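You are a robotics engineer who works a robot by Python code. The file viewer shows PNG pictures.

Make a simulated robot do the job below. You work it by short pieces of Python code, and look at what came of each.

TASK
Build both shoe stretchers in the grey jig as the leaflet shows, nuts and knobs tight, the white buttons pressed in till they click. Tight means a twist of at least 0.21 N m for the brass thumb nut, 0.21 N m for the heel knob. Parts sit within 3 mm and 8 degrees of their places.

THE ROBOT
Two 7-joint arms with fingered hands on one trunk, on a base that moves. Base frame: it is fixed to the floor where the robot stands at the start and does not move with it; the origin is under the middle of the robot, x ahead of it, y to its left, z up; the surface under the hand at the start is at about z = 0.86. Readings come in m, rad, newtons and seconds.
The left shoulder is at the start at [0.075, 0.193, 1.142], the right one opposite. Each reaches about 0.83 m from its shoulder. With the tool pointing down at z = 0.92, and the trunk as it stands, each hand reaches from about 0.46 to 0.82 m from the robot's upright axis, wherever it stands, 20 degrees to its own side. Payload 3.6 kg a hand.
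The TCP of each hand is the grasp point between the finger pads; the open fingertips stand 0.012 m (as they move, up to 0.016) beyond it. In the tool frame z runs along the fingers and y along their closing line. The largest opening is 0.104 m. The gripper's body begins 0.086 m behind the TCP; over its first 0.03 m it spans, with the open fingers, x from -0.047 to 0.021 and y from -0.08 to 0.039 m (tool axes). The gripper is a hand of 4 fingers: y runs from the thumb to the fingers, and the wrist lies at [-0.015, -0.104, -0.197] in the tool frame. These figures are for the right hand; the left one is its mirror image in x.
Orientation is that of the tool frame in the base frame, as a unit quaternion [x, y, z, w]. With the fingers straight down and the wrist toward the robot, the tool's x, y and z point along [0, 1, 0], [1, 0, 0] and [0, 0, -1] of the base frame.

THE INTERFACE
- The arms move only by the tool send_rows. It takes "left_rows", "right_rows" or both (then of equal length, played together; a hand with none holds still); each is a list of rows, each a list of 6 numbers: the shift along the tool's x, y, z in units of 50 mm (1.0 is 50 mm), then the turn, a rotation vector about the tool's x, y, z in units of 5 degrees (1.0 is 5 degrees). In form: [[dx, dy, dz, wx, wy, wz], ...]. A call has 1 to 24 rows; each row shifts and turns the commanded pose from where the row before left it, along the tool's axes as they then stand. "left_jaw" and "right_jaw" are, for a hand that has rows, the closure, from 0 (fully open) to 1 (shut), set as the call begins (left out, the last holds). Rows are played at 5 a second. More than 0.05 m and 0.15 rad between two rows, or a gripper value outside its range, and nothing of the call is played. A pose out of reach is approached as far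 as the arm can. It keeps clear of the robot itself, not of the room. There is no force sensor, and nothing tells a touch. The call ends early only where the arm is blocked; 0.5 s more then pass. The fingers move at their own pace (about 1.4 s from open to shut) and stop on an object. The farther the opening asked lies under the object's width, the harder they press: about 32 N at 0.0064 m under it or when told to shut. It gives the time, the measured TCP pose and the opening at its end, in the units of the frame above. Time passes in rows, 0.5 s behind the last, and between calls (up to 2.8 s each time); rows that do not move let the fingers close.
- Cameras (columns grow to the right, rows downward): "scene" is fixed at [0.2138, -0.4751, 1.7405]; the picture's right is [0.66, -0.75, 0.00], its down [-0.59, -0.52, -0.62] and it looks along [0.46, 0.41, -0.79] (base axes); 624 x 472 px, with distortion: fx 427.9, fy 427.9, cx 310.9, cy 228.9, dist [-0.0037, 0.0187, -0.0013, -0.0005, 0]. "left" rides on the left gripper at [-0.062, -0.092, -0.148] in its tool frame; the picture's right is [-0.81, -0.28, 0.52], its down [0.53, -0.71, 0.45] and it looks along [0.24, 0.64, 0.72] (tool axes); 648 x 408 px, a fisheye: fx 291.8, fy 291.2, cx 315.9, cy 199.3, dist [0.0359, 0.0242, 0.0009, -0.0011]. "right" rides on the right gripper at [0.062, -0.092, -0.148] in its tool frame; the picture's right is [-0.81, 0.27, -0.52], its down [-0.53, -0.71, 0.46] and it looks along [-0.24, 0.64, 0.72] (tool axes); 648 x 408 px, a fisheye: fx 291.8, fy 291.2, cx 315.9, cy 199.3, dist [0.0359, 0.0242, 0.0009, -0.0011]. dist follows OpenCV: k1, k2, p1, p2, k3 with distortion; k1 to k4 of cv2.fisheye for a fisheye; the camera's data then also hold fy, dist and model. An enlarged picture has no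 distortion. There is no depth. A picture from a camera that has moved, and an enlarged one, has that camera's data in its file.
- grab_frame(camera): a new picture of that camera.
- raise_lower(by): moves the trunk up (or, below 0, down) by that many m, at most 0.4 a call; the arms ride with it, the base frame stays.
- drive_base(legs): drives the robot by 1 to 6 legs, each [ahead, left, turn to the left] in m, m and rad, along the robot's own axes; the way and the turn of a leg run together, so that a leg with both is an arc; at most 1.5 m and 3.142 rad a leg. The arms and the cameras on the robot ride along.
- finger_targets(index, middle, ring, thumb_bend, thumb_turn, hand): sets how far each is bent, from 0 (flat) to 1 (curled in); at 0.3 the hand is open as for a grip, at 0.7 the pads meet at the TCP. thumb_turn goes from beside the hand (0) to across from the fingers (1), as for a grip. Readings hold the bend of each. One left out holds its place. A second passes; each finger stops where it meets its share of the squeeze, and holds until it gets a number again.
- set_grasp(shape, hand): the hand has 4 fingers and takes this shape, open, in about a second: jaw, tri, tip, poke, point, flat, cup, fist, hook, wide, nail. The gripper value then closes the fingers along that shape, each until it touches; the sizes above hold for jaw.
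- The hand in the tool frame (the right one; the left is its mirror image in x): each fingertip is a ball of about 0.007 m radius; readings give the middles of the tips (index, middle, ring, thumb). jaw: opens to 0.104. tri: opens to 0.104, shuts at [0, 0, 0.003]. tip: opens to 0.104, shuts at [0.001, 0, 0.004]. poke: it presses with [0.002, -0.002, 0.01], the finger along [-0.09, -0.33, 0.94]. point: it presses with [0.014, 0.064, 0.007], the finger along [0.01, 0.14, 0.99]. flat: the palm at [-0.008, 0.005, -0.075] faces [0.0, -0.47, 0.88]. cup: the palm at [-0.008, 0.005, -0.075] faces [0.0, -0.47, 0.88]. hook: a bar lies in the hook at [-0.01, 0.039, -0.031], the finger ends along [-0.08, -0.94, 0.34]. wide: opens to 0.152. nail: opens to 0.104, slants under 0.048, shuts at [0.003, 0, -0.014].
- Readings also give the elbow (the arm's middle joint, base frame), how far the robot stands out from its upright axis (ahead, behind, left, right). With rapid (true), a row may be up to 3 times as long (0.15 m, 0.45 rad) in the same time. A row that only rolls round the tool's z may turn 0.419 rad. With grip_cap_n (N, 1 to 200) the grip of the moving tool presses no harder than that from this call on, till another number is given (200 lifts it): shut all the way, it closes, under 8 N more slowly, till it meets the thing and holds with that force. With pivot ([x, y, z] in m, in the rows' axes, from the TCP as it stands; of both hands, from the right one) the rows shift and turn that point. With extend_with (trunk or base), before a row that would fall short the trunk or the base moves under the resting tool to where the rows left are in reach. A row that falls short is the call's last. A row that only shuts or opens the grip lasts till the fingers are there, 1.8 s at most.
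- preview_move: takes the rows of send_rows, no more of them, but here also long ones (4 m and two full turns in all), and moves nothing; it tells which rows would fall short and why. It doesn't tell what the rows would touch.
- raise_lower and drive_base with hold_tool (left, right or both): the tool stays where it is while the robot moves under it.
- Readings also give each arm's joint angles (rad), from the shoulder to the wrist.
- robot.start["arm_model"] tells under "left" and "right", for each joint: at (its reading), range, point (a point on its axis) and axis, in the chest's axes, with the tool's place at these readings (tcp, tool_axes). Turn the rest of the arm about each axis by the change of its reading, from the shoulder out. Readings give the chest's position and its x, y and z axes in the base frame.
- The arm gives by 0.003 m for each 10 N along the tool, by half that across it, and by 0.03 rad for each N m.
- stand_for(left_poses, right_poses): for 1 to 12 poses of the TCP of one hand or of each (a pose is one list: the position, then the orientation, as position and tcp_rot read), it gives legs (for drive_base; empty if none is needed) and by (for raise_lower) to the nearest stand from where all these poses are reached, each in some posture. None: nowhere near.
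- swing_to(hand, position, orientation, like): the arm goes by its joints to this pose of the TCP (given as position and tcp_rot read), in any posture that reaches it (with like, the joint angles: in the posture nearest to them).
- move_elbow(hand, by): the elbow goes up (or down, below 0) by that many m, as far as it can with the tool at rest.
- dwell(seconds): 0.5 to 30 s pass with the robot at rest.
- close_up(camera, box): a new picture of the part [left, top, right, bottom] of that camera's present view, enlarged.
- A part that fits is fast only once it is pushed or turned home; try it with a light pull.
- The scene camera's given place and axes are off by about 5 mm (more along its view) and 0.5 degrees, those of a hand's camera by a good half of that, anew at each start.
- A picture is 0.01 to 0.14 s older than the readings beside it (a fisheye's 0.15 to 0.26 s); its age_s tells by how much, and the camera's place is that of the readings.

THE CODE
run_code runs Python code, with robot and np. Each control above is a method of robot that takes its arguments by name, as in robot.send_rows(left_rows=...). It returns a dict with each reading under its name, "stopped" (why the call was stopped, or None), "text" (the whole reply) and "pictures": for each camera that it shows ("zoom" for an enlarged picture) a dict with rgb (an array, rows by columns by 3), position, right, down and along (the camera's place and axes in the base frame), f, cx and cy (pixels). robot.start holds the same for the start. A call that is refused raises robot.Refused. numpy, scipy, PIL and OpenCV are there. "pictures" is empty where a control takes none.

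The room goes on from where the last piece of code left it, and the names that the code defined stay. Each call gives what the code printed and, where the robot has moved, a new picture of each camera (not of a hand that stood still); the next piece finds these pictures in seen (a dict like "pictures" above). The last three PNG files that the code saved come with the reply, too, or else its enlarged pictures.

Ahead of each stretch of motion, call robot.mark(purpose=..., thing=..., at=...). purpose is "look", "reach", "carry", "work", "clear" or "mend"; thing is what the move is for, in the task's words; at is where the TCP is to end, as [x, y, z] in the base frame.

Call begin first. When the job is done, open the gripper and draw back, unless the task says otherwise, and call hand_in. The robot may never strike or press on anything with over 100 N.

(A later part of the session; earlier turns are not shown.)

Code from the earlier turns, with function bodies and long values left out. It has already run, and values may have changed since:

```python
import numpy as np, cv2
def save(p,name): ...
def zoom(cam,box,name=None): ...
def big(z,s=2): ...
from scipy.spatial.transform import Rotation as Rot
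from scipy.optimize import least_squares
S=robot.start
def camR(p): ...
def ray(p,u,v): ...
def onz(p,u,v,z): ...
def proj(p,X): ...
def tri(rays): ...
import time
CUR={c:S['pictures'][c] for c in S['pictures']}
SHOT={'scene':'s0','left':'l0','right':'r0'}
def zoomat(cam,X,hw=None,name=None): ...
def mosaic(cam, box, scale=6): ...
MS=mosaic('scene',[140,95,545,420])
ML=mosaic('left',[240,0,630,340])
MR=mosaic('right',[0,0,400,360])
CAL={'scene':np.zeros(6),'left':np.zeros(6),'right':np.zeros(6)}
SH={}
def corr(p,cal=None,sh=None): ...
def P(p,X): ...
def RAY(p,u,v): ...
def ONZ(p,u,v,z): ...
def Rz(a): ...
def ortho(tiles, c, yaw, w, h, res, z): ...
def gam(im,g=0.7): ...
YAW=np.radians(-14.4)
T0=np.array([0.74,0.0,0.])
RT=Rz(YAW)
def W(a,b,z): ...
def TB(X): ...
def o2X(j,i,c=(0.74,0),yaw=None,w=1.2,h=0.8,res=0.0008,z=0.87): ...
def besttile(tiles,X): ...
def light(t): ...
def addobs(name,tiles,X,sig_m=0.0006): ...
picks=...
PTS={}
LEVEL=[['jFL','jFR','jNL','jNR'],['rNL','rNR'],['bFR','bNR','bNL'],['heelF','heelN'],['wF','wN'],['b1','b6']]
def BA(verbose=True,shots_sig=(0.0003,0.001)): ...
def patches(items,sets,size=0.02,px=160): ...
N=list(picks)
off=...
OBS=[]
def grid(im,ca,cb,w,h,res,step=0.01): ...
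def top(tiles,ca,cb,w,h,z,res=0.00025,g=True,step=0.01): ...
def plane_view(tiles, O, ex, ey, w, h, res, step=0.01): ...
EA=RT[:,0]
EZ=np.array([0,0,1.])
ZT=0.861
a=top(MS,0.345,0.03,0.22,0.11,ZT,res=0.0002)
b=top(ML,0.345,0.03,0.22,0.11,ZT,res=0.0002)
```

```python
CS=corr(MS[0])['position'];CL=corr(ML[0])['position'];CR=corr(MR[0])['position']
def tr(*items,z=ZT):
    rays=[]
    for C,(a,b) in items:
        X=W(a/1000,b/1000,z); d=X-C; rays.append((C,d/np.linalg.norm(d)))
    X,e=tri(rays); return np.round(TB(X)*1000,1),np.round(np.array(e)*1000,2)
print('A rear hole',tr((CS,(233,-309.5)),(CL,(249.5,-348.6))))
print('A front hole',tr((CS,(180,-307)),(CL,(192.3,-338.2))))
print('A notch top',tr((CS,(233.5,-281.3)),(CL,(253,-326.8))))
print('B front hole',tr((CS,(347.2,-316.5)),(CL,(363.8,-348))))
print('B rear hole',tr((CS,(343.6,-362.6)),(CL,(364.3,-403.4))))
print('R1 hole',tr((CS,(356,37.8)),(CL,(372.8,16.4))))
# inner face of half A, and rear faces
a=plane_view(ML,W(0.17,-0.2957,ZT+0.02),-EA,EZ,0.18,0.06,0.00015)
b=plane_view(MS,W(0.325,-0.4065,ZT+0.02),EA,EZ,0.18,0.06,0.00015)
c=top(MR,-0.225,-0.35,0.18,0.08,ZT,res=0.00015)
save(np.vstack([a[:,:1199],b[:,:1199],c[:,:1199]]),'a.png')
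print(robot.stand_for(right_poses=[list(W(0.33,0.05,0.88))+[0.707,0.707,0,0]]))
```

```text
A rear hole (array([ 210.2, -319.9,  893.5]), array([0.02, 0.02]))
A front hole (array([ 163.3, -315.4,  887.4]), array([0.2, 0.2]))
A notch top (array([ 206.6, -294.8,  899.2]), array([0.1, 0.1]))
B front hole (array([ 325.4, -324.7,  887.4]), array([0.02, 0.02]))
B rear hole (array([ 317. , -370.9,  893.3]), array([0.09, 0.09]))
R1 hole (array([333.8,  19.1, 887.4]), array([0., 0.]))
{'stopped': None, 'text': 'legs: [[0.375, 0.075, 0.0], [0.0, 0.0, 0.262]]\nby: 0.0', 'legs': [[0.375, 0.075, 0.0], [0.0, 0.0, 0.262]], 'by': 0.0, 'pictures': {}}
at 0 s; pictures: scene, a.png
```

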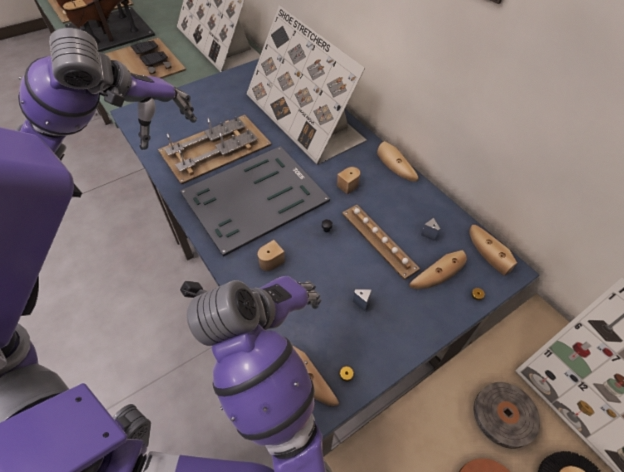

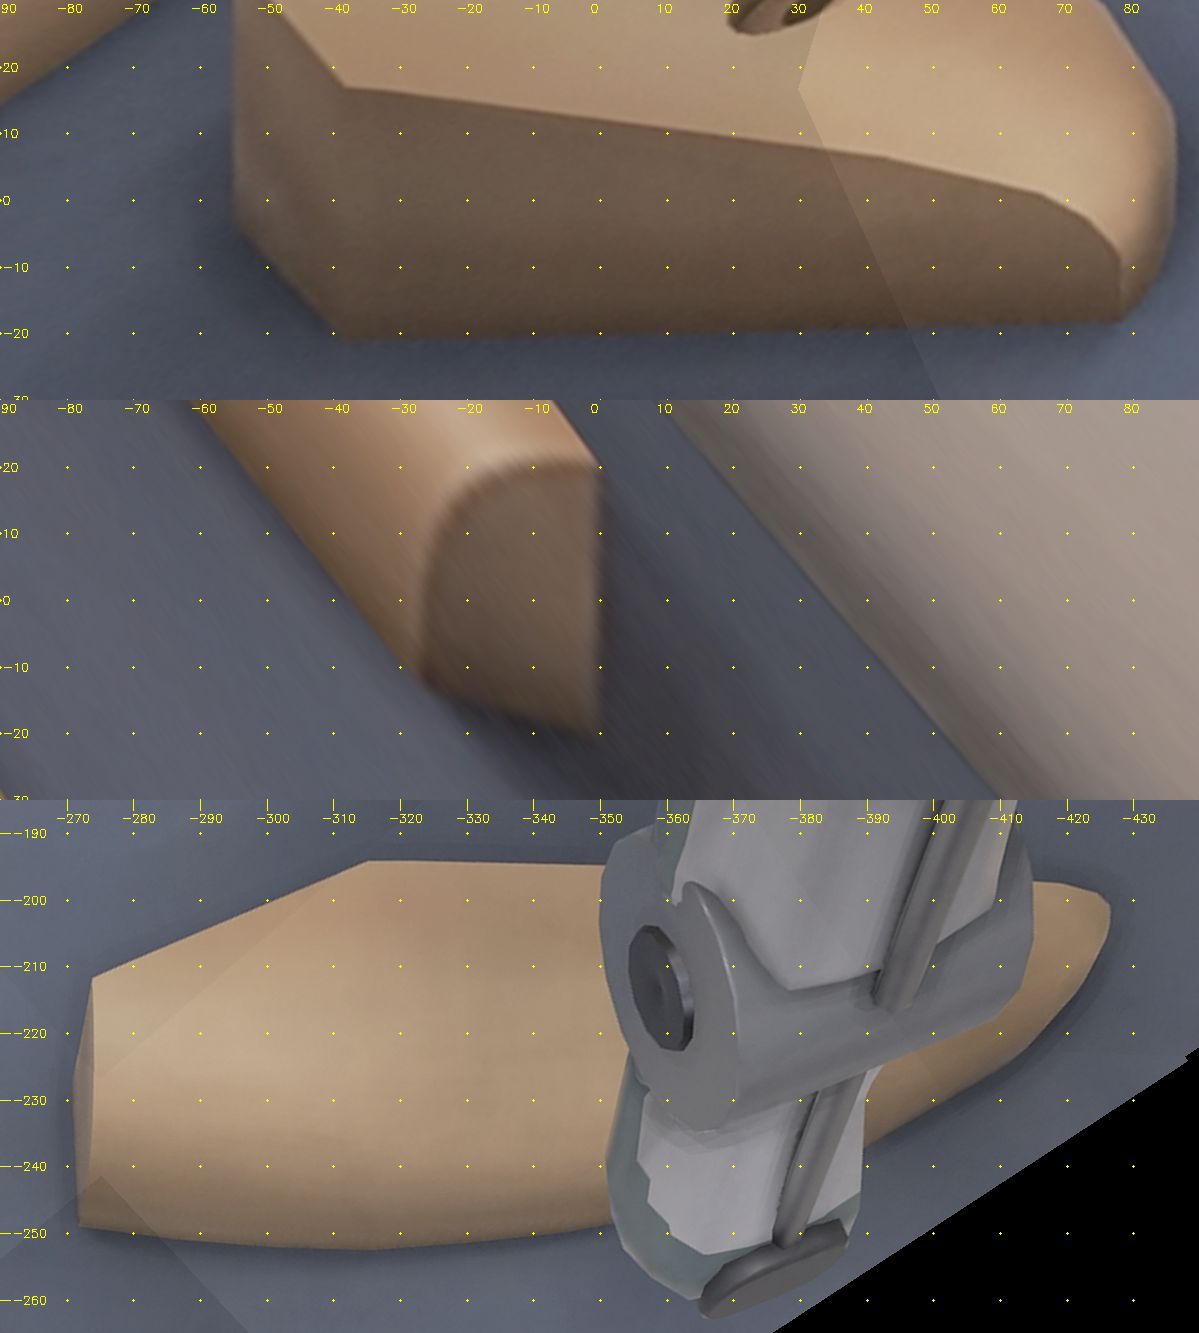

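```python
AM=S['arm_model']
def rodr(a,t):
    K=np.array([[0,-a[2],a[1]],[a[2],0,-a[0]],[-a[1],a[0],0]]); return np.eye(3)+np.sin(t)*K+(1-np.cos(t))*K@K
ARM={}
for h in AM:
    m=AM[h]; ax=np.array(m['axis']); ax/=np.linalg.norm(ax,axis=1)[:,None]
    Rt=np.array(m['tool_axes']).T; U,_,Vt=np.linalg.svd(Rt)
    ARM[h]=dict(at=np.array(m['at']),lo=np.array(m['range'])[:,0],hi=np.array(m['range'])[:,1],pt=np.array(m['point']),ax=ax,tcp=np.array(m['tcp']),R=U@Vt)
def fk(h,q):
    A=ARM[h];R=np.eye(3);t=np.zeros(3);ps=[];as_=[]
    for i in range(7):
        ps.append(R@A['pt'][i]+t);as_.append(R@A['ax'][i])
        Ri=rodr(A['ax'][i],q[i]-A['at'][i]); t=t+R@(A['pt'][i]-Ri@A['pt'][i]); R=R@Ri
    return R@A['tcp']+t,R@A['R'],np.array(ps),np.array(as_)
def logR(R):
    c=np.clip((np.trace(R)-1)/2,-1,1); th=np.arccos(c); v=np.array([R[2,1]-R[1,2],R[0,2]-R[2,0],R[1,0]-R[0,1]])
    return v/2 if th<1e-6 else (v*th/(2*np.sin(th)) if th<3.1 else Rot.from_matrix(R).as_rotvec())
def ik(h,p,R,q0,it=60,marg=0.02):
    A=ARM[h];q=np.clip(np.array(q0,float),A['lo']+marg,A['hi']-marg)
    for k in range(it):
        pp,RR,ps,as_=fk(h,q); e=np.r_[p-pp,0.25*logR(R@RR.T)]
        if np.linalg.norm(e)<3e-4: break
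        J=np.vstack([np.cross(as_,pp-ps).T,0.25*as_.T]); w=np.ones(7)
        for _ in range(3):
            Jw=J*w; dq=w*(Jw.T@np.linalg.solve(Jw@Jw.T+4e-4*np.eye(6),e))
            bad=((q>=A['hi']-marg-1e-9)&(dq>0))|((q<=A['lo']+marg+1e-9)&(dq<0))
            if not bad.any(): break
            w[bad]=0
        dq*=min(1,0.4/max(1e-9,np.abs(dq).max())); q=np.clip(q+dq,A['lo']+marg,A['hi']-marg)
    return q,np.linalg.norm(e)
def toolR(yaw,tilt=0,lean=0):
    # yaw deg of tool y from base x; tilt about tool x (fingers point toward +y side), lean about tool y
    R=Rz(np.radians(yaw))@np.array([[0,1,0],[1,0,0],[0,0,-1.]])
    return R@Rot.from_euler('x',-tilt,degrees=True).as_matrix()@Rot.from_euler('y',lean,degrees=True).as_matrix()
CH_P=np.array(S['chest position']);CH_R=np.array(S['chest axes']).T
print(toolR(0,20)[:,2])
def yawrange(h,p,dz=0,tilt=0):
    pc=CH_R.T@(np.array(p)-CH_P-[0,0,dz]); out=[]
    y0=30 if h=='right' else -30
    q0,e=ik(h,pc,CH_R.T@toolR(y0,tilt),ARM[h]['at'],150)
    if e>1e-3: return None
    for s in (-1,1):
        q=q0;y=y0
        while abs(y-y0)<300:
            q2,e=ik(h,pc,CH_R.T@toolR(y+10*s,tilt),q,40)
            if e>1e-3: break
            q=q2;y+=10*s
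        out.append(y)
    return tuple(out)
t0=time.time()
for dz in (0.0,0.12,-0.1):
    print('dz',dz)
    for x in (0.3,0.4,0.5,0.6,0.7,0.8):
        print(x,[yawrange('right',[x,y,0.9],dz) for y in (0.3,0.15,0,-0.15,-0.3,-0.45)])
print(time.time()-t0)
```

```text
[ 0.342   0.     -0.9397]
dz 0.0
0.3 [None, (-30, 230), None, None, None, (-40, 190)]
0.4 [(30, 120), (-60, 200), (-60, 260), (30, 250), (-10, 220), (-140, 180)]
0.5 [None, (-50, 140), (-120, 230), (-120, 220), (-140, 200), (-180, 130)]
0.6 [None, (-30, 90), (-90, 120), (-130, 120), (-140, 100), (-120, 60)]
0.7 [None, None, (-40, 60), (-70, 60), (-80, 50), None]
0.8 [None, None, None, None, None, None]
dz 0.12
0.3 [(30, 130), (-20, 220), (-60, 310), None, (10, 260), (-270, 190)]
0.4 [(30, 110), (-30, 180), (-60, 260), (-80, 250), (-120, 220), (-240, 180)]
0.5 [None, (-50, 130), (-60, 220), (-90, 220), (-210, 190), (-170, 100)]
0.6 [None, (-20, 80), (-80, 100), (-120, 110), (-130, 90), (-110, 40)]
0.7 [None, None, (-30, 50), (-60, 50), (-70, 30), None]
0.8 [None, None, None, None, None, None]
dz -0.1
0.3 [None, (-40, 230), None, None, None, (-40, 110)]
0.4 [(30, 120), (-60, 200), (-100, 260), (30, 250), (-10, 220), (-90, 160)]
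0.5 [None, (-50, 140), (-130, 220), (-130, 210), (-140, 190), (-160, 110)]
0.6 [None, (-30, 90), (-90, 120), (-120, 120), (-130, 100), (-120, 50)]
0.7 [None, None, (-40, 60), (-70, 60), (-80, 40), None]
0.8 [None, None, None, None, None, None]
5.949572801589966
at 0 s; pictures: none, as the robot has not moved
```

```python
a=zoom('right',[0,230,330,408]); b=zoom('left',[330,250,648,408]); c=zoom('scene',[0,150,240,472])
save(gam(a['rgb']),'a.png');save(gam(b['rgb']),'b.png');save(gam(big(c,1.5)),'c.png')
for z_ in (0.05,0.15,0.3):
    print(z_,onz(CUR['right'],42,378,z_),onz(CUR['right'],95,404,z_),onz(CUR['left'],590,402,z_),onz(CUR['scene'],133,412,z_))
```

```text
0.05 [0.0775 0.1037 0.05  ] [ 0.093  -0.0901  0.05  ] [ 0.0884 -0.1042  0.05  ] [0.1081 0.3233 0.05  ]
0.15 [0.1003 0.0814 0.15  ] [ 0.1145 -0.0957  0.15  ] [ 0.1168 -0.0851  0.15  ] [0.1143 0.276  0.15  ]
0.3 [0.1345 0.0478 0.3   ] [ 0.1467 -0.1041  0.3   ] [ 0.1596 -0.0564  0.3   ] [0.1237 0.2052 0.3   ]
at 0 s; pictures: a.png, b.png, c.png
```

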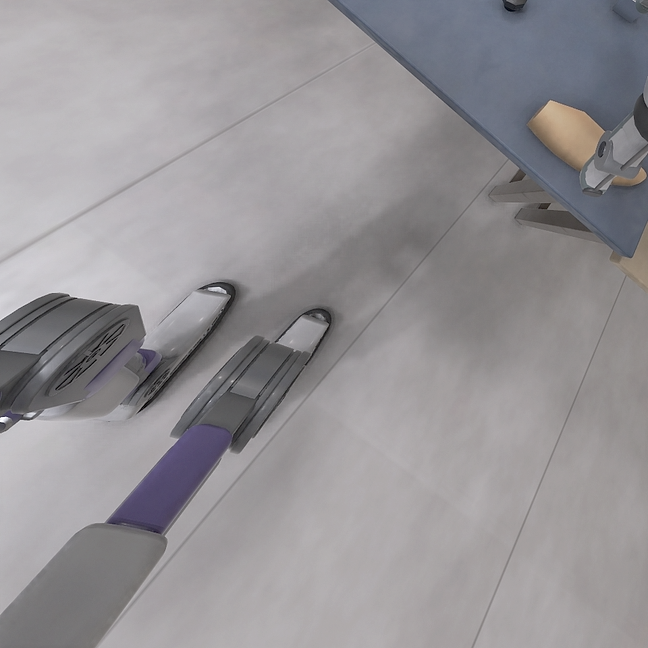

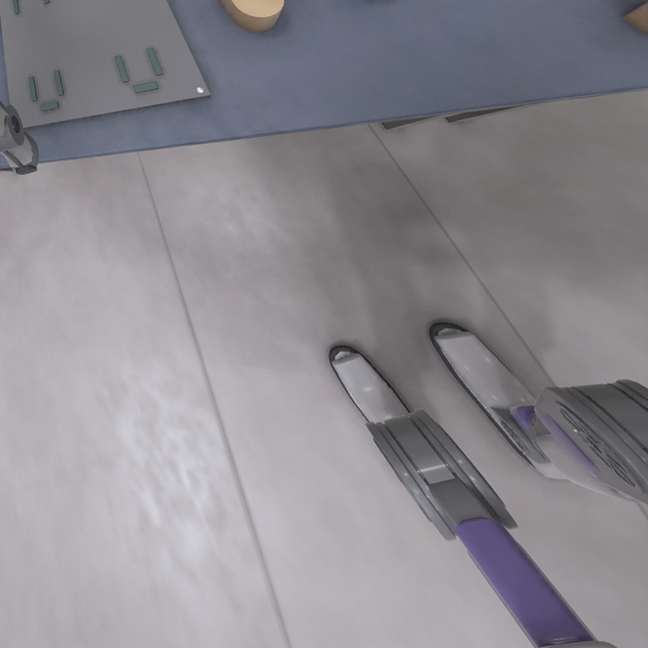

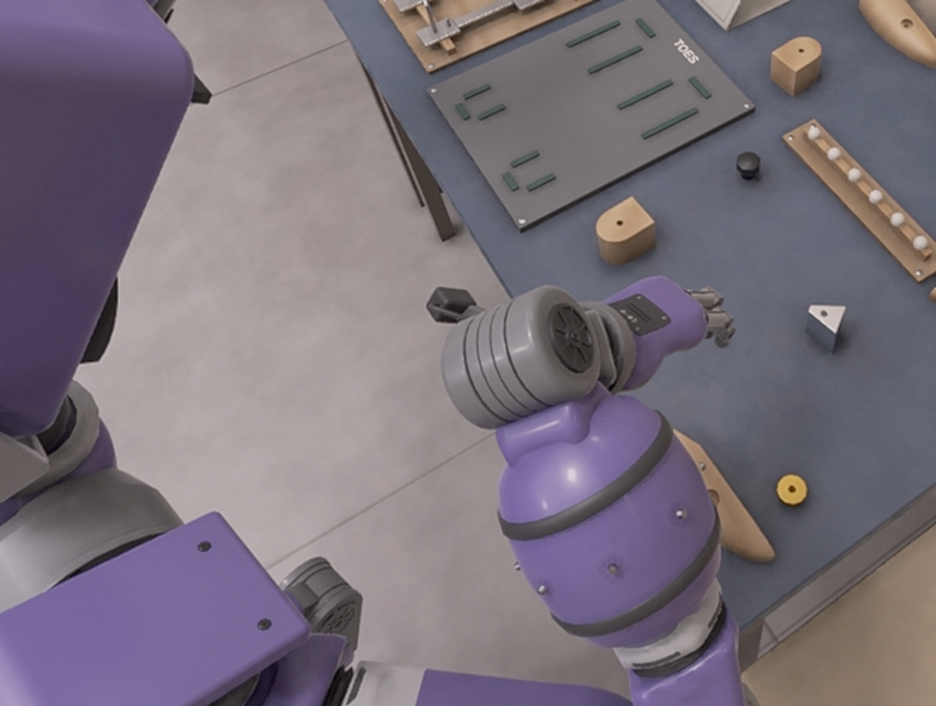

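```python
from scipy.ndimage import map_coordinates, gaussian_filter
# models: function(cam position in part frame, dims) -> list of polylines (Nx3, mm)
def seg(a,b,step=1.5,trim=0.8):
    a=np.array(a,float);b=np.array(b,float);L=np.linalg.norm(b-a)
    return a,b
def S_(a,b,n=None,trim=0.08):
    a=np.array(a,float);b=np.array(b,float); n=n or 12
    t=np.linspace(trim,1-trim,n)[:,None]; return a+(b-a)*t
def circ(c,r,n=20,a0=0,a1=2*np.pi):
    t=np.linspace(a0,a1,n); return np.array(c,float)+r*np.c_[np.cos(t),np.sin(t),0*t]
def cyl_sil(C,x,y,r,z0,z1,n=10):
    a=np.arctan2(C[1]-y,C[0]-x); d=np.hypot(C[0]-x,C[1]-y); s=np.arccos(min(1,r/d))
    return [S_([x+r*np.cos(a+k*s),y+r*np.sin(a+k*s),z0],[x+r*np.cos(a+k*s),y+r*np.sin(a+k*s),z1],n,0) for k in (-1,1)]
def sph_sil(C,c,r,n=28):
    c=np.array(c,float);d=C-c;L=np.linalg.norm(d);d=d/L;e1=np.cross(d,[0.01,0,1]);e1/=np.linalg.norm(e1);e2=np.cross(d,e1)
    t=np.linspace(0,2*np.pi,n)[:,None]; return c+d*r*r/L+r*np.sqrt(1-r*r/L/L)*(np.cos(t)*e1+np.sin(t)*e2)
def prism(C,poly,z0,z1,C0=None,n=12,top='all',bottom=True,skip=(),vert=False):
    # poly counter-clockwise; visibility decided with C0 (fixed)
    C0=C if C0 is None else C0; out=[]; m=len(poly); vis=[]
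    for i in range(m):
        a=np.array(poly[i],float);b=np.array(poly[(i+1)%m],float);nn=np.array([b[1]-a[1],a[0]-b[0]]); nn/=np.linalg.norm(nn)
        d=C0[:2]-a; v=nn@d/np.linalg.norm(C0-np.r_[a,z1]); vis.append(v)
        if i in skip: continue
        k=n[i] if hasattr(n,'__len__') else n
        if top=='all' or (top=='far' and v<0): out.append(S_([*a,z1],[*b,z1],k))
        if bottom and v>0.12: out.append(S_([*a,z0],[*b,z0],k))
    if vert:
        for i in range(m):
            if vis[i-1]*vis[i]<0 or (vert=='all' and vis[i]>0 and vis[i-1]>0): out.append(S_([*poly[i],z0],[*poly[i],z1],12))
    return out
def rect(x0,x1,y0,y1): return [(x0,y0),(x1,y0),(x1,y1),(x0,y1)]
def Tmat(x):  # x: a,b,z (mm, table frame), yaw, pitch, roll (deg) -> R,p in base
    return RT@Rot.from_euler('ZYX',x[3:6],degrees=True).as_matrix(), W(x[0]/1000,x[1]/1000,x[2]/1000)
def T2x(R,p): return np.r_[TB(p)*1000,Rot.from_matrix(RT.T@R).as_euler('ZYX',degrees=True)]
def prep(t):
    if 'sm' not in t: t['sm']=cv2.GaussianBlur(np.sqrt(t['rgb'].astype(np.float32))*16,(0,0),0.9)
    return t['sm']
def model_pts(model,x,d,q,C0=None):
    R,p=Tmat(x); C=(q['position']-p)@R*1000
    L=model(C,C if C0 is None else C0,d)
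    Pn=np.vstack(L); Tn=np.vstack([np.gradient(l,axis=0) for l in L])
    return Pn/1000@R.T+p,Tn/1000@R.T,C
def pproj(q,X):
    Y=(X-q['position'])@camR(q); return np.c_[q['f']*Y[:,0]/Y[:,2]+q['cx'],q['f']*Y[:,1]/Y[:,2]+q['cy']],Y[:,2]
def search(tiles,X,Tn,rng_mm,thr=2.0):
    # returns for each point: tile index, target uv, normal, mm per px, strength
    best=np.full(len(X),-1.);bi=np.full(len(X),-1); qs=[corr(t) for t in tiles]
    for k,(t,q) in enumerate(zip(tiles,qs)):
        uv,dp=pproj(q,X);H,Wd=t['rgb'].shape[:2]
        m=np.minimum(np.minimum(uv[:,0],Wd-1-uv[:,0]),np.minimum(uv[:,1],H-1-uv[:,1]))
        s=np.where((m>8)&(dp>0),np.minimum(m,40)*t['f'],-1); g=s>best; best[g]=s[g];bi[g]=k
    out=[]
    for k in set(bi)-{-1}:
        idx=np.where(bi==k)[0];t=tiles[k];q=qs[k];sm=prep(t)
        uv,dp=pproj(q,X[idx]);uv2,_=pproj(q,X[idx]+Tn[idx]*0.01);tg=uv2-uv;tg/=np.linalg.norm(tg,axis=1)[:,None]+1e-12;nr=np.c_[-tg[:,1],tg[:,0]]
        mmpp=dp/q['f']*1000; r=max(2.5,rng_mm/np.median(mmpp)); s=np.arange(-np.ceil(r)-1,np.ceil(r)+1.01,0.5)
        prof=0
        for o in (-2,-1,0,1,2):
            pp=uv[:,None,:]+s[None,:,None]*nr[:,None,:]+o*tg[:,None,:]
            prof=prof+cv2.remap(sm,pp[...,0].astype(np.float32),pp[...,1].astype(np.float32),cv2.INTER_LINEAR,borderMode=cv2.BORDER_REPLICATE)/5
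        g=np.linalg.norm(prof[:,2:]-prof[:,:-2],axis=2); s2=s[1:-1]
        loc=np.zeros_like(g,bool); loc[:,1:-1]=(g[:,1:-1]>=g[:,:-2])&(g[:,1:-1]>=g[:,2:])
        sc_=np.where(loc,g*np.exp(-0.5*(s2/(0.9*r))**2),0); j=sc_.argmax(1); ar=np.arange(len(idx)); j=np.clip(j,1,g.shape[1]-2)
        g0,g1,g2=g[ar,j-1],g[ar,j],g[ar,j+1]; dd=0.5*(g0-g2)/np.minimum(g0-2*g1+g2,-1e-6); off=s2[j]+0.5*np.clip(dd,-1,1)
        ok=(g1>thr)&(sc_.max(1)>0)
        out.append((q,idx[ok],(uv+off[:,None]*nr)[ok],nr[ok],mmpp[ok],np.minimum(1,g1[ok]/(3*thr))))
    return out
def fit(model,x0,views,d=None,free=(0,1,2,3,4,5),dfree=(),rngs=(2.5,1.5,0.8,0.6),prior=None,thr=2.0,verbose=True):
    # x0: one pose or list of poses; views: list of tile lists
    xs=np.atleast_2d(np.array(x0,float)).copy(); d=dict(d or {}); free=list(free); xs0=xs.copy(); d0=dict(d)
    pr=np.array(prior if prior is not None else [5,5,5,5,5,5],float)
    for rng in rngs:
        data=[]
        for i,x in enumerate(xs):
            for tiles in views:
                q0=corr(tiles[0]); X,Tn,C0=model_pts(model,x,d,q0); data.append((i,q0,C0,search(tiles,X,Tn,rng,thr),len(X)))
        def unpack(v):
            y=xs.copy(); y[:,free]=v[:len(xs)*len(free)].reshape(len(xs),-1); e=dict(d); e.update(zip(dfree,v[len(xs)*len(free):])); return y,e
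        def res(v,split=False):
            y,e=unpack(v); r=[]
            for i,q0,C0,ms,_ in data:
                X=model_pts(model,y[i],e,q0,C0)[0]; rr=[np.zeros(0)]
                for q,idx,tgt,nr,mmpp,w in ms: rr.append(((pproj(q,X[idx])[0]-tgt)*nr).sum(1)*mmpp*(1 if split else w))
                r.append(np.concatenate(rr))
            if split: return r
            return np.concatenate(r+[(0.15*(y-xs0)/pr)[:,free].ravel(),[0.03*(e[k]-d0[k]) for k in dfree]])
        v0=np.r_[xs[:,free].ravel(),[d[k] for k in dfree]]
        sol=least_squares(res,v0,loss='cauchy',f_scale=max(0.12,rng/5),diff_step=None,max_nfev=25)
        rs=res(sol.x,True); xs,d=unpack(sol.x)
    if verbose:
        print('fit',np.round(xs,2).tolist(),{k:round(float(d[k]),2) for k in dfree},[ '%d/%d in, med %.2f'%((np.abs(r)<0.3).sum(),dd[4],np.median(np.abs(r)) if len(r) else 9) for r,dd in zip(rs,data)])
    xs=xs[0] if np.ndim(x0)==1 else xs
    return (xs,d) if dfree else xs
def view_to(tiles,Xc,w,h,res):
    # picture as the camera sees it, centred on Xc, upright, scale res at Xc; returns image and projector
    C=corr(tiles[0])['position']; al=Xc-C; D=np.linalg.norm(al); al/=D; ex=np.cross(al,EZ); ex/=np.linalg.norm(ex); ey=np.cross(ex,al)
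    im=plane_view(tiles,Xc,ex,ey,w,h,res,step=0); ny,nx=im.shape[:2]
    return im,dict(position=C,right=ex,down=-ey,along=al,f=D/res,cx=nx/2,cy=ny/2)
def overlay(tiles,items,Xc,w=0.1,h=0.08,res=0.00016,pts=()):
    im,q=view_to(tiles,np.asarray(Xc),w,h,res); im=np.ascontiguousarray(im)
    for it,col in zip(items,[(255,0,0),(0,255,0),(0,255,255),(255,0,255),(255,255,0)]*4):
        X=model_pts(it[0],it[1],it[2] if len(it)>2 else {},q)[0]
        for u,v in pproj(q,X)[0]:
            if abs(u)<5000 and abs(v)<5000: cv2.circle(im,(int(round(u*16)),int(round(v*16))),18,col,-1,cv2.LINE_AA,4)
    for X in pts:
        u,v=pproj(q,np.atleast_2d(X))[0][0]; cv2.drawMarker(im,(int(round(u)),int(round(v))),(255,255,0),cv2.MARKER_CROSS,11,1)
    global LASTQ; LASTQ.append(q); LASTQ=LASTQ[-8:]
    return im
LASTQ=[]
DJ=dict(lane=65.65,h=3.5,gf=24.85,gr=16.9,w=8,xf=128.9,xr=-128.9,s0=29.6,s1=108.9,r0=-122,r1=-86.3,lf=19.8,lr=13.8)
def m_jig(C,C0,d):
    L=[]
    for s in (-1,1):
        y=s*d['lane'];w=d['w']
        for R_ in (rect(d['xf'],d['xf']+w,y-d['lf'],y+d['lf']),rect(d['xr']-w,d['xr'],y-d['lr'],y+d['lr']),rect(d['s0'],d['s1'],y+d['gf'],y+d['gf']+w),rect(d['s0'],d['s1'],y-d['gf']-w,y-d['gf']),rect(d['r0'],d['r1'],y+d['gr'],y+d['gr']+w),rect(d['r0'],d['r1'],y-d['gr']-w,y-d['gr'])):
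            n=[max(3,int(np.hypot(*np.subtract(R_[i],R_[(i+1)%4]))/4+0.2)) if True else 0 for i in range(4)]
            n=[8,3,8,3] if abs(R_[1][0]-R_[0][0])>15 else [3,8,3,8]
            L+=prism(C,R_,0,d['h'],C0,n=n,top='far')
    return L
XJ,DJ=fit(m_jig,[-79.9,155.05,873,0,0,0],[MS,ML,MR],DJ,free=(0,1,2,3),dfree=('lane','h','gf','gr','w','s0','s1','r0','r1','lf','lr','xf'))
DS=dict(t=5,hw=24,bw=8,rw=16,xf=104.5,xb=-16.5,xh=-100.5,xe=-150.5,p1x=92,p1y=13,p2x=43.5,p2y=16,p3x=-108,sx=-128,pr=3,sr=3)
def m_spine(C,C0,d):
    L=prism(C,rect(d['xb'],d['xf'],-d['hw'],d['hw']),-d['t'],0,C0,n=[24,12,24,12])+prism(C,rect(d['xh'],d['xb'],-d['bw'],d['bw']),-d['t'],0,C0,n=16,skip=(1,3))+prism(C,rect(d['xe'],d['xh'],-d['rw'],d['rw']),-d['t'],0,C0,n=12)
    for x,y in ((d['p1x'],d['p1y']),(d['p1x'],-d['p1y']),(d['p2x'],d['p2y']),(d['p2x'],-d['p2y']),(d['p3x'],0)): L+=cyl_sil(C,x,y,d['pr'],1.5,8,5)
    for x in (0,d['sx']): L+=cyl_sil(C,x,0,d['sr'],3,42,14)
    return L
XSP,DS=fit(m_spine,[[-57.3,363,886,0.7,0,0],[-57.8,440.5,886,0,0,0]],[MS,MR],DS,free=(0,1,2,3),dfree=('t','hw','bw','rw','xf','xb','xh','xe','p1x','p1y','p2x','p2y','p3x','sx','pr','sr'),thr=1.2)
save(overlay(MS,[(m_spine,x,DS) for x in XSP],W(-0.08,0.40,0.895),0.3,0.17,0.0002),'a.png')
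save(overlay(MR,[(m_spine,x,DS) for x in XSP],W(-0.08,0.40,0.895),0.3,0.15,0.0002),'b.png')
```

```text
Traceback (most recent call last):
  File "code15", line 121, in <module>
    XJ,DJ=fit(m_jig,[-79.9,155.05,873,0,0,0],[MS,ML,MR],DJ,free=(0,1,2,3),dfree=('lane','h','gf','gr','w','s0','s1','r0','r1','lf','lr','xf'))
          ~~~^^^^^^^^^^^^^^^^^^^^^^^^^^^^^^^^^^^^^^^^^^^^^^^^^^^^^^^^^^^^^^^^^^^^^^^^^^^^^^^^^^^^^^^^^^^^^^^^^^^^^^^^^^^^^^^^^^^^^^^^^^^^^^^^^
  File "code15", line 89, in fit
    sol=least_squares(res,v0,loss='cauchy',f_scale=max(0.12,rng/5),diff_step=None,max_nfev=25)
  File "code15", line 84, in res
    for q,idx,tgt,nr,mmpp,w in ms: rr.append(((pproj(q,X[idx])[0]-tgt)*nr).sum(1)*mmpp*(1 if split else w))
                                                       ~^^^^^
IndexError: index 221 is out of bounds for axis 0 with size 221
at 0 s; pictures: none, as the robot has not moved
```

```python
VISQ={'rec':None,'play':None}
def dec(v):
    if VISQ['play'] is not None: return next(VISQ['play'])
    if VISQ['rec'] is not None: VISQ['rec'].append(v)
    return v
def prism(C,poly,z0,z1,C0=None,n=12,top='all',bottom=True,skip=(),vert=False):
    out=[]; m=len(poly); vis=[]
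    for i in range(m):
        a=np.array(poly[i],float);b=np.array(poly[(i+1)%m],float);nn=np.array([b[1]-a[1],a[0]-b[0]]); nn/=np.linalg.norm(nn)
        v=dec(nn@(C[:2]-a)/np.linalg.norm(C-np.r_[a,z1])); vis.append(v)
        if i in skip: continue
        k=n[i] if hasattr(n,'__len__') else n
        if top=='all' or (top=='far' and v<0): out.append(S_([*a,z1],[*b,z1],k))
        if bottom and v>0.12: out.append(S_([*a,z0],[*b,z0],k))
    if vert:
        for i in range(m):
            if vis[i-1]*vis[i]<0 or (vert=='all' and vis[i]>0 and vis[i-1]>0): out.append(S_([*poly[i],z0],[*poly[i],z1],12))
    return out
def model_pts(model,x,d,q,C0=None):
    R,p=Tmat(x); C=(q['position']-p)@R*1000
    VISQ['rec']=[] if C0 is None else None; VISQ['play']=None if C0 is None else iter(C0)
    L=model(C,C,d); rec=VISQ['rec']; VISQ['rec']=VISQ['play']=None
    Pn=np.vstack(L); Tn=np.vstack([np.gradient(l,axis=0) for l in L]) if C0 is None else Pn
    return Pn/1000@R.T+p,Tn/1000@R.T,rec
def m_jig(C,C0,d):
    L=[]
    for s in (-1,1):
        y=s*d['lane'];w=d['w']
        for k,R_ in enumerate((rect(d['xf'],d['xf']+w,y-d['lf'],y+d['lf']),rect(d['xr']-w,d['xr'],y-d['lr'],y+d['lr']),rect(d['s0'],d['s1'],y+d['gf'],y+d['gf']+w),rect(d['s0'],d['s1'],y-d['gf']-w,y-d['gf']),rect(d['r0'],d['r1'],y+d['gr'],y+d['gr']+w),rect(d['r0'],d['r1'],y-d['gr']-w,y-d['gr']))):
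            L+=prism(C,R_,0,d['h'],C0,n=[8,3,8,3] if k>1 else [3,8,3,8],top='far')
    return L
t0=time.time()
XJ,DJ=fit(m_jig,[-79.9,155.05,873,0,0,0],[MS,ML,MR],DJ,free=(0,1,2,3),dfree=('lane','h','gf','gr','w','s0','s1','r0','r1','lf','lr','xf'))
DS=dict(t=5,hw=24,bw=8,rw=16,xf=104.5,xb=-16.5,xh=-100.5,xe=-150.5,p1x=92,p1y=13,p2x=43.5,p2y=16,p3x=-108,sx=-128,pr=3,sr=3)
def m_spine(C,C0,d):
    L=prism(C,rect(d['xb'],d['xf'],-d['hw'],d['hw']),-d['t'],0,C0,n=[24,12,24,12])+prism(C,rect(d['xh'],d['xb'],-d['bw'],d['bw']),-d['t'],0,C0,n=16,skip=(1,3))+prism(C,rect(d['xe'],d['xh'],-d['rw'],d['rw']),-d['t'],0,C0,n=12)
    for x,y in ((d['p1x'],d['p1y']),(d['p1x'],-d['p1y']),(d['p2x'],d['p2y']),(d['p2x'],-d['p2y']),(d['p3x'],0)): L+=cyl_sil(C,x,y,d['pr'],1.5,8,5)
    for x in (0,d['sx']): L+=cyl_sil(C,x,0,d['sr'],3,42,14)
    return L
XSP,DS=fit(m_spine,[[-57.3,363,886,0.7,0,0],[-57.8,440.5,886,0,0,0]],[MS,MR],DS,free=(0,1,2,3),dfree=('t','hw','bw','rw','xf','xb','xh','xe','p1x','p1y','p2x','p2y','p3x','sx','pr','sr'),thr=1.2)
print(time.time()-t0)
save(overlay(MS,[(m_spine,x,DS) for x in XSP],W(-0.08,0.40,0.895),0.3,0.17,0.0002),'a.png')
save(overlay(MR,[(m_spine,x,DS) for x in XSP],W(-0.08,0.40,0.895),0.3,0.15,0.0002),'b.png')
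```

```text
fit [[-79.3, 155.31, 873.51, 0.01, 0.0, 0.0]] {'lane': 65.84, 'h': 3.22, 'gf': 24.71, 'gr': 16.73, 'w': 8.18, 's0': 29.54, 's1': 108.83, 'r0': -122.1, 'r1': -86.51, 'lf': 19.83, 'lr': 13.85, 'xf': 127.87} ['235/264 in, med 0.09', '205/234 in, med 0.09', '212/264 in, med 0.09']
fit [[-57.21, 362.1, 885.49, 1.0, 0.0, 0.0], [-57.95, 440.0, 885.43, 0.07, 0.0, 0.0]] {'t': 4.04, 'hw': 24.22, 'bw': 8.06, 'rw': 16.05, 'xf': 105.47, 'xb': -15.7, 'xh': -100.44, 'xe': -149.16, 'p1x': 91.68, 'p1y': 12.8, 'p2x': 42.86, 'p2y': 15.71, 'p3x': -107.18, 'sx': -127.58, 'pr': 3.03, 'sr': 2.9} ['249/334 in, med 0.10', '242/334 in, med 0.14', '270/334 in, med 0.08', '196/334 in, med 0.19']
11.536181688308716
at 0 s; pictures: a.png, b.png
```

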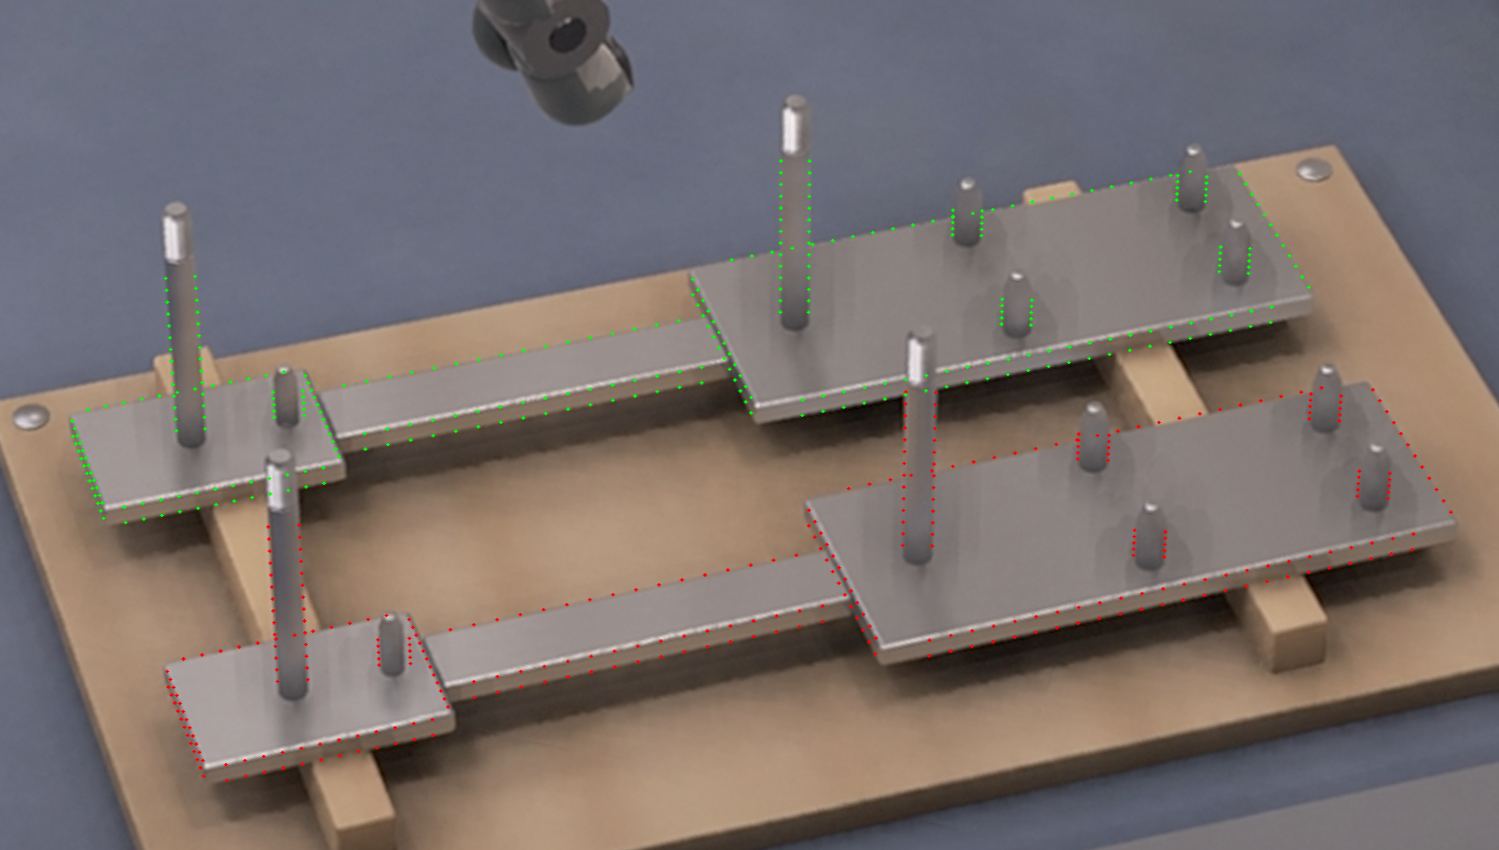

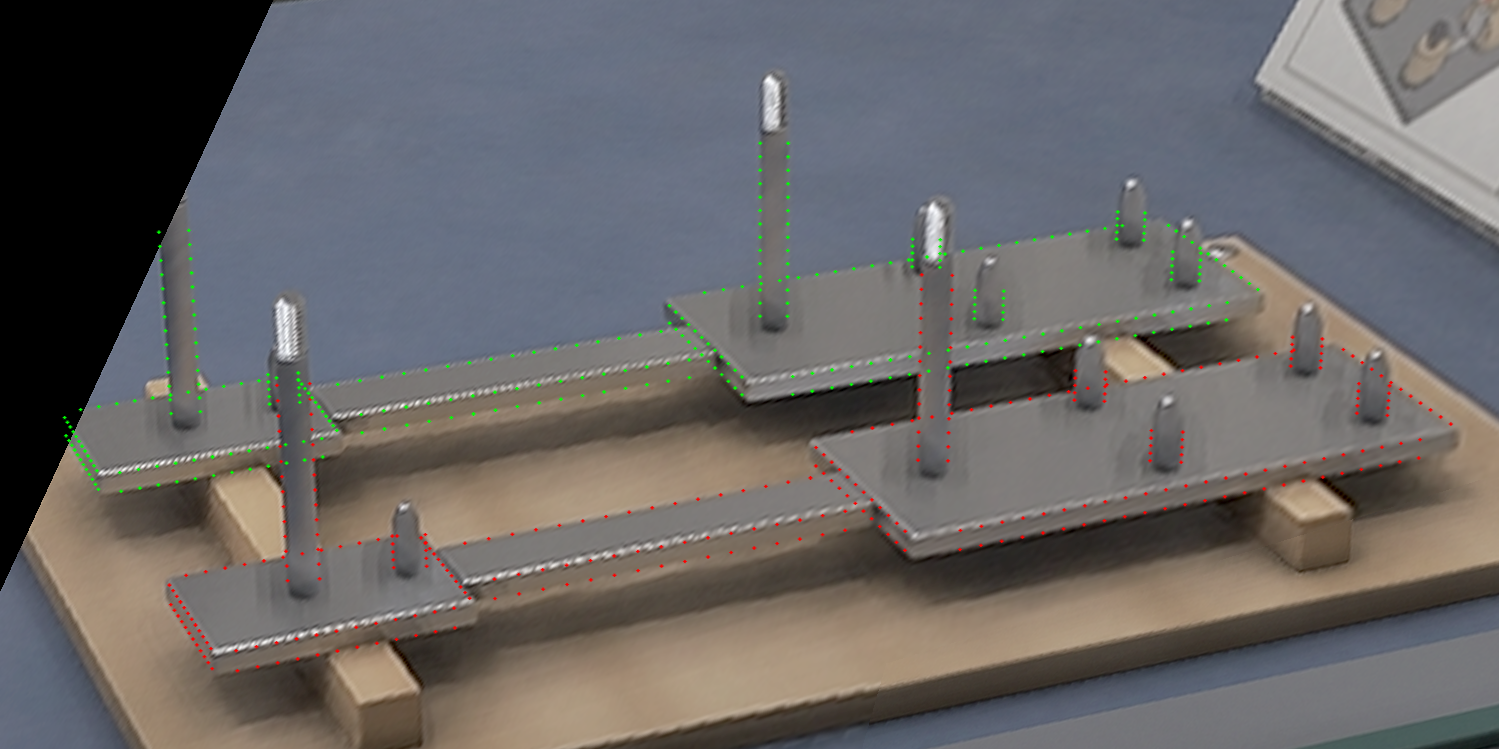

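```python
from scipy.spatial.transform import Slerp
ST=dict(S); NSH={'left':0,'right':0,'scene':0}; LOG=[]
def upd(r):
    for k,v in r.items():
        if k not in('pictures',): ST[k]=v
    if r.get('stopped'): print('STOPPED:',r['stopped'])
    LOG.append({k:v for k,v in r.items() if k!='pictures'})
    return r
def tcp(h): return Rot.from_quat(ST[h+'_tcp_rot']).as_matrix(),np.array(ST[h+'_position'],float)
def TR(yaw,tilt=0,lean=0): return RT@toolR(yaw,tilt,lean)
def Wm(a,b,z): return W(a/1000,b/1000,z/1000)
def show(h):
    R,p=tcp(h); M=toolR(0).T@RT.T@R
    e=Rot.from_matrix(RT.T@R@toolR(0).T).as_euler('ZYX',degrees=True)
    print(h,'tcp',np.round(TB(p)*1000,1),'yaw,tilt,side',np.round([e[0],-e[1],e[2]],2),'w',ST[h+'_width'],'bend',ST[h+'_bend'],'q',ST[h+'_joint angles'],'t',ST['time'])
def fresh(*cams):
    for c in cams or ('scene','left','right'):
        r=robot.grab_frame(camera=c); p=r['pictures'][c]
        if c!='scene' and (np.abs(p['position']-CUR[c]['position']).max()>1e-6 or np.abs(p['along']-CUR[c]['along']).max()>1e-6):
            NSH[c]+=1; SHOT[c]=c[0]+str(NSH[c])
        CUR[c]=p
def path_poses(R0,p0,wps,v=0.04,w=0.13,blend=0.03,vend=None,n=None):
    # wps: list of (p,R); rounded corners; speed eases at both ends
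    Ps=[p0]+[np.array(x[0],float) for x in wps]; Rs=[R0]
    for x in wps: Rs.append(x[1] if x[1] is not None else Rs[-1])
    cost=[max(np.linalg.norm(Ps[i+1]-Ps[i])/v,np.linalg.norm(logR(Rs[i].T@Rs[i+1]))/w,1e-3) for i in range(len(wps))]
    s=np.r_[0,np.cumsum(cost)]; L=s[-1]; g=np.linspace(0,L,800)
    Pg=np.stack([np.interp(g,s,np.array(Ps)[:,k]) for k in range(3)],1)
    for i in range(1,len(Ps)-1):
        d1=np.linalg.norm(Ps[i]-Ps[i-1]);d2=np.linalg.norm(Ps[i+1]-Ps[i])
        if min(d1,d2)<1e-4: continue
        b=min(blend,d1*0.45,d2*0.45); sa=s[i]-cost[i-1]*b/d1; sb=s[i]+cost[i]*b/d2
        A=Ps[i]+(Ps[i-1]-Ps[i])*b/d1;B=Ps[i]+(Ps[i+1]-Ps[i])*b/d2; k=(g>sa)&(g<sb); t=((g[k]-sa)/(sb-sa))[:,None]
        Pg[k]=(1-t)**2*A+2*t*(1-t)*Ps[i]+t*t*B
    ve=0.35 if vend is None else vend/v
    sp=np.minimum(1,np.minimum(np.sqrt(0.16+0.6*g),np.sqrt(ve**2+0.45*(L-g)))); tt=np.r_[0,np.cumsum(np.diff(g)/sp[1:])]
    N=max(1,int(np.ceil(tt[-1]))) if n is None else n
    ss=np.interp(np.linspace(0,tt[-1],N+1)[1:],tt,g); ss[-1]=L
    Rr=Slerp(s,Rot.from_matrix(np.array(Rs)))(np.clip(ss,0,L)).as_matrix()
    return [(np.array([np.interp(x,g,Pg[:,k]) for k in range(3)]),R) for x,R in zip(ss,Rr)]
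def to_rows(R,p,poses):
    rows=[]
    for p1,R1 in poses:
        rows.append([float(x) for x in np.r_[R.T@(p1-p)/0.05,logR(R.T@R1)/np.radians(5)]]); R,p=R1,p1
    return rows
def rows_for(h,wps,**k):
    R,p=tcp(h); return to_rows(R,p,path_poses(R,p,wps,**k))
def send(rows,jaw=None,**kw):
    # rows: dict hand->rows
    n=max(len(r) for r in rows.values()); rows={h:list(r)+[[0.]*6]*(n-len(r)) for h,r in rows.items()}
    for i in range(0,n,24):
        a={h+'_rows':r[i:i+24] for h,r in rows.items()}
        if i==0 and jaw: a.update({h+'_jaw':float(j) for h,j in jaw.items()})
        r=upd(robot.send_rows(**a,**kw))
        if r['stopped']: print(r['text'][:600]); return False
    return True
def preview(rows):
    out={}
    for h,r in rows.items():
        k=int(np.ceil(len(r)/24))
        if k>1:
            R=np.eye(3);p=np.zeros(3);ps=[]
            for x in r: p=p+R@np.array(x[:3])*0.05; R=R@Rot.from_rotvec(np.array(x[3:])*np.radians(5)).as_matrix(); ps.append((p,R))
            r=to_rows(np.eye(3),np.zeros(3),ps[::-1][::k][::-1])
        out[h+'_rows']=r
    return robot.preview_move(**out)['text']
def go(h,wps,jaw=None,check=True,cap=None,**k):
    rows={h:rows_for(h,wps,**k)}
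    if check:
        t=preview(rows)
        if not pv_ok(t): print('PREVIEW:',t); raise RuntimeError('short')
    kw={} if cap is None else {'grip_cap_n':cap}
    ok=send(rows,None if jaw is None else {h:jaw},**kw); show(h); return ok
def mark(purpose,thing,at): robot.mark(purpose=purpose,thing=thing,at=[float(x) for x in at])
def base():
    x,y,th=ST['robot x, y, heading']; return np.r_[TB([x,y,0])[:2]*1000,np.degrees(th-YAW)]
def leg_to(a,b,hd):
    x,y,th=ST['robot x, y, heading']; tg=Wm(a,b,0); dth=YAW+np.radians(hd)-th
    d=Rz(th+dth/2).T@(tg-[x,y,0])/np.sinc(dth/2/np.pi); return [float(d[0]),float(d[1]),float(dth)]
def drive(a,b,hd,**kw):
    r=upd(robot.drive_base(legs=[leg_to(a,b,hd)],**kw)); print('base',np.round(base(),1),'chest',ST['chest position']); return r
mark('reach','first spine',Wm(-57.2,362.1,975))
upd(robot.set_grasp(shape='tip',hand='left')); print(ST['left_fingertips'],ST['left_bend'],ST['left_width'])
r=drive(-560,-100,0); print(r['text']); show('left'); show('right')
print(preview({'left':rows_for('left',[(Wm(-57.2,362.1,975),TR(0))])}))
print(preview({'left':rows_for('left',[(Wm(-57.2,362.1,915),TR(0)),(Wm(-57.2,362.1,950),TR(0)),(Wm(-57.2,89,950),TR(0)),(Wm(-57.2,89,905),TR(0))])}))
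```

```text
[[-0.0005, 0.0578, 0.0034], [0.0087, -0.0038, -0.0421], [0.025, -0.0084, -0.0521], [0.0, -0.0589, 0.0022]] [0.31, 0.9, 0.93, 0.3, 0.97] 0.1032
base [-560.2 -100.2    0.2] chest [0.2317, 0.0301, 1.1509]
time: 2.8
left_position: [0.7545, 0.106, 1.1785]
left_tcp_rot: [0.789, 0.615, 0.0, 0.0]
left_width: 0.1041
left_shape: tip
left_bend: [0.3, 0.93, 0.95, 0.3, 0.97]
left_fingertips: [[-0.0002, 0.0577, 0.0026], [0.0084, -0.0044, -0.047], [0.0257, -0.0076, -0.0552], [-0.0001, -0.0601, 0.0028]]
left_joint angles: [2.066, 0.668, -0.693, 1.723, 1.075, -2.011, 0.709]
left_elbow: [0.5867, 0.3207, 1.1545]
right_position: [0.5437, -0.2735, 1.0586]
right_tcp_rot: [0.788, 0.615, -0.001, 0.0]
right_width: 0.1038
right_shape: jaw
right_bend: [0.3, 0.3, 0.3, 0.3, 0.97]
right_fingertips: [[0.0065, 0.0577, 0.003], [-0.0111, 0.0583, 0.0041], [-0.0279, 0.0588, 0.0], [0.0002, -0.0586, 0.0012]]
right_joint angles: [1.552, 0.927, -0.419, 2.368, 1.157, -2.009, 0.962]
right_elbow: [0.3218, -0.4419, 1.0626]
trunk travel left (down, up): [-0.375, 0.161]
robot x, y, heading: [0.1725, 0.0423, -0.247]
stands out: [0.614, 0.266, 0.45, 0.511]
chest position: [0.2317, 0.0301, 1.1509]
chest axes: [[0.8388, -0.2114, -0.5018], [0.2443, 0.9697, -0.0001], [0.4866, -0.1225, 0.865]]
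left tcp [ -12.3  106.3 1178.5] yaw,tilt,side [ 0.27 -0.    0.  ] w 0.1041 bend [0.3, 0.93, 0.95, 0.3, 0.97] q [2.066, 0.668, -0.693, 1.723, 1.075, -2.011, 0.709] t 2.8
right tcp [-122.1 -313.7 1058.6] yaw,tilt,side [ 0.34 -0.07 -0.09] w 0.1038 bend [0.3, 0.3, 0.3, 0.3, 0.97] q [1.552, 0.927, -0.419, 2.368, 1.157, -2.009, 0.962] t 2.8
every row is in reach
left fingertips at the last pose, as now bent (base frame): [[0.83, 0.351, 0.973], [0.773, 0.375, 1.022], [0.774, 0.392, 1.03], [0.716, 0.381, 0.973]]
every row is in reach
left fingertips at the last pose, as now bent (base frame): [[0.762, 0.087, 0.903], [0.705, 0.111, 0.952], [0.706, 0.127, 0.96], [0.648, 0.116, 0.903]]
at 3 s; pictures: scene, right, left
```

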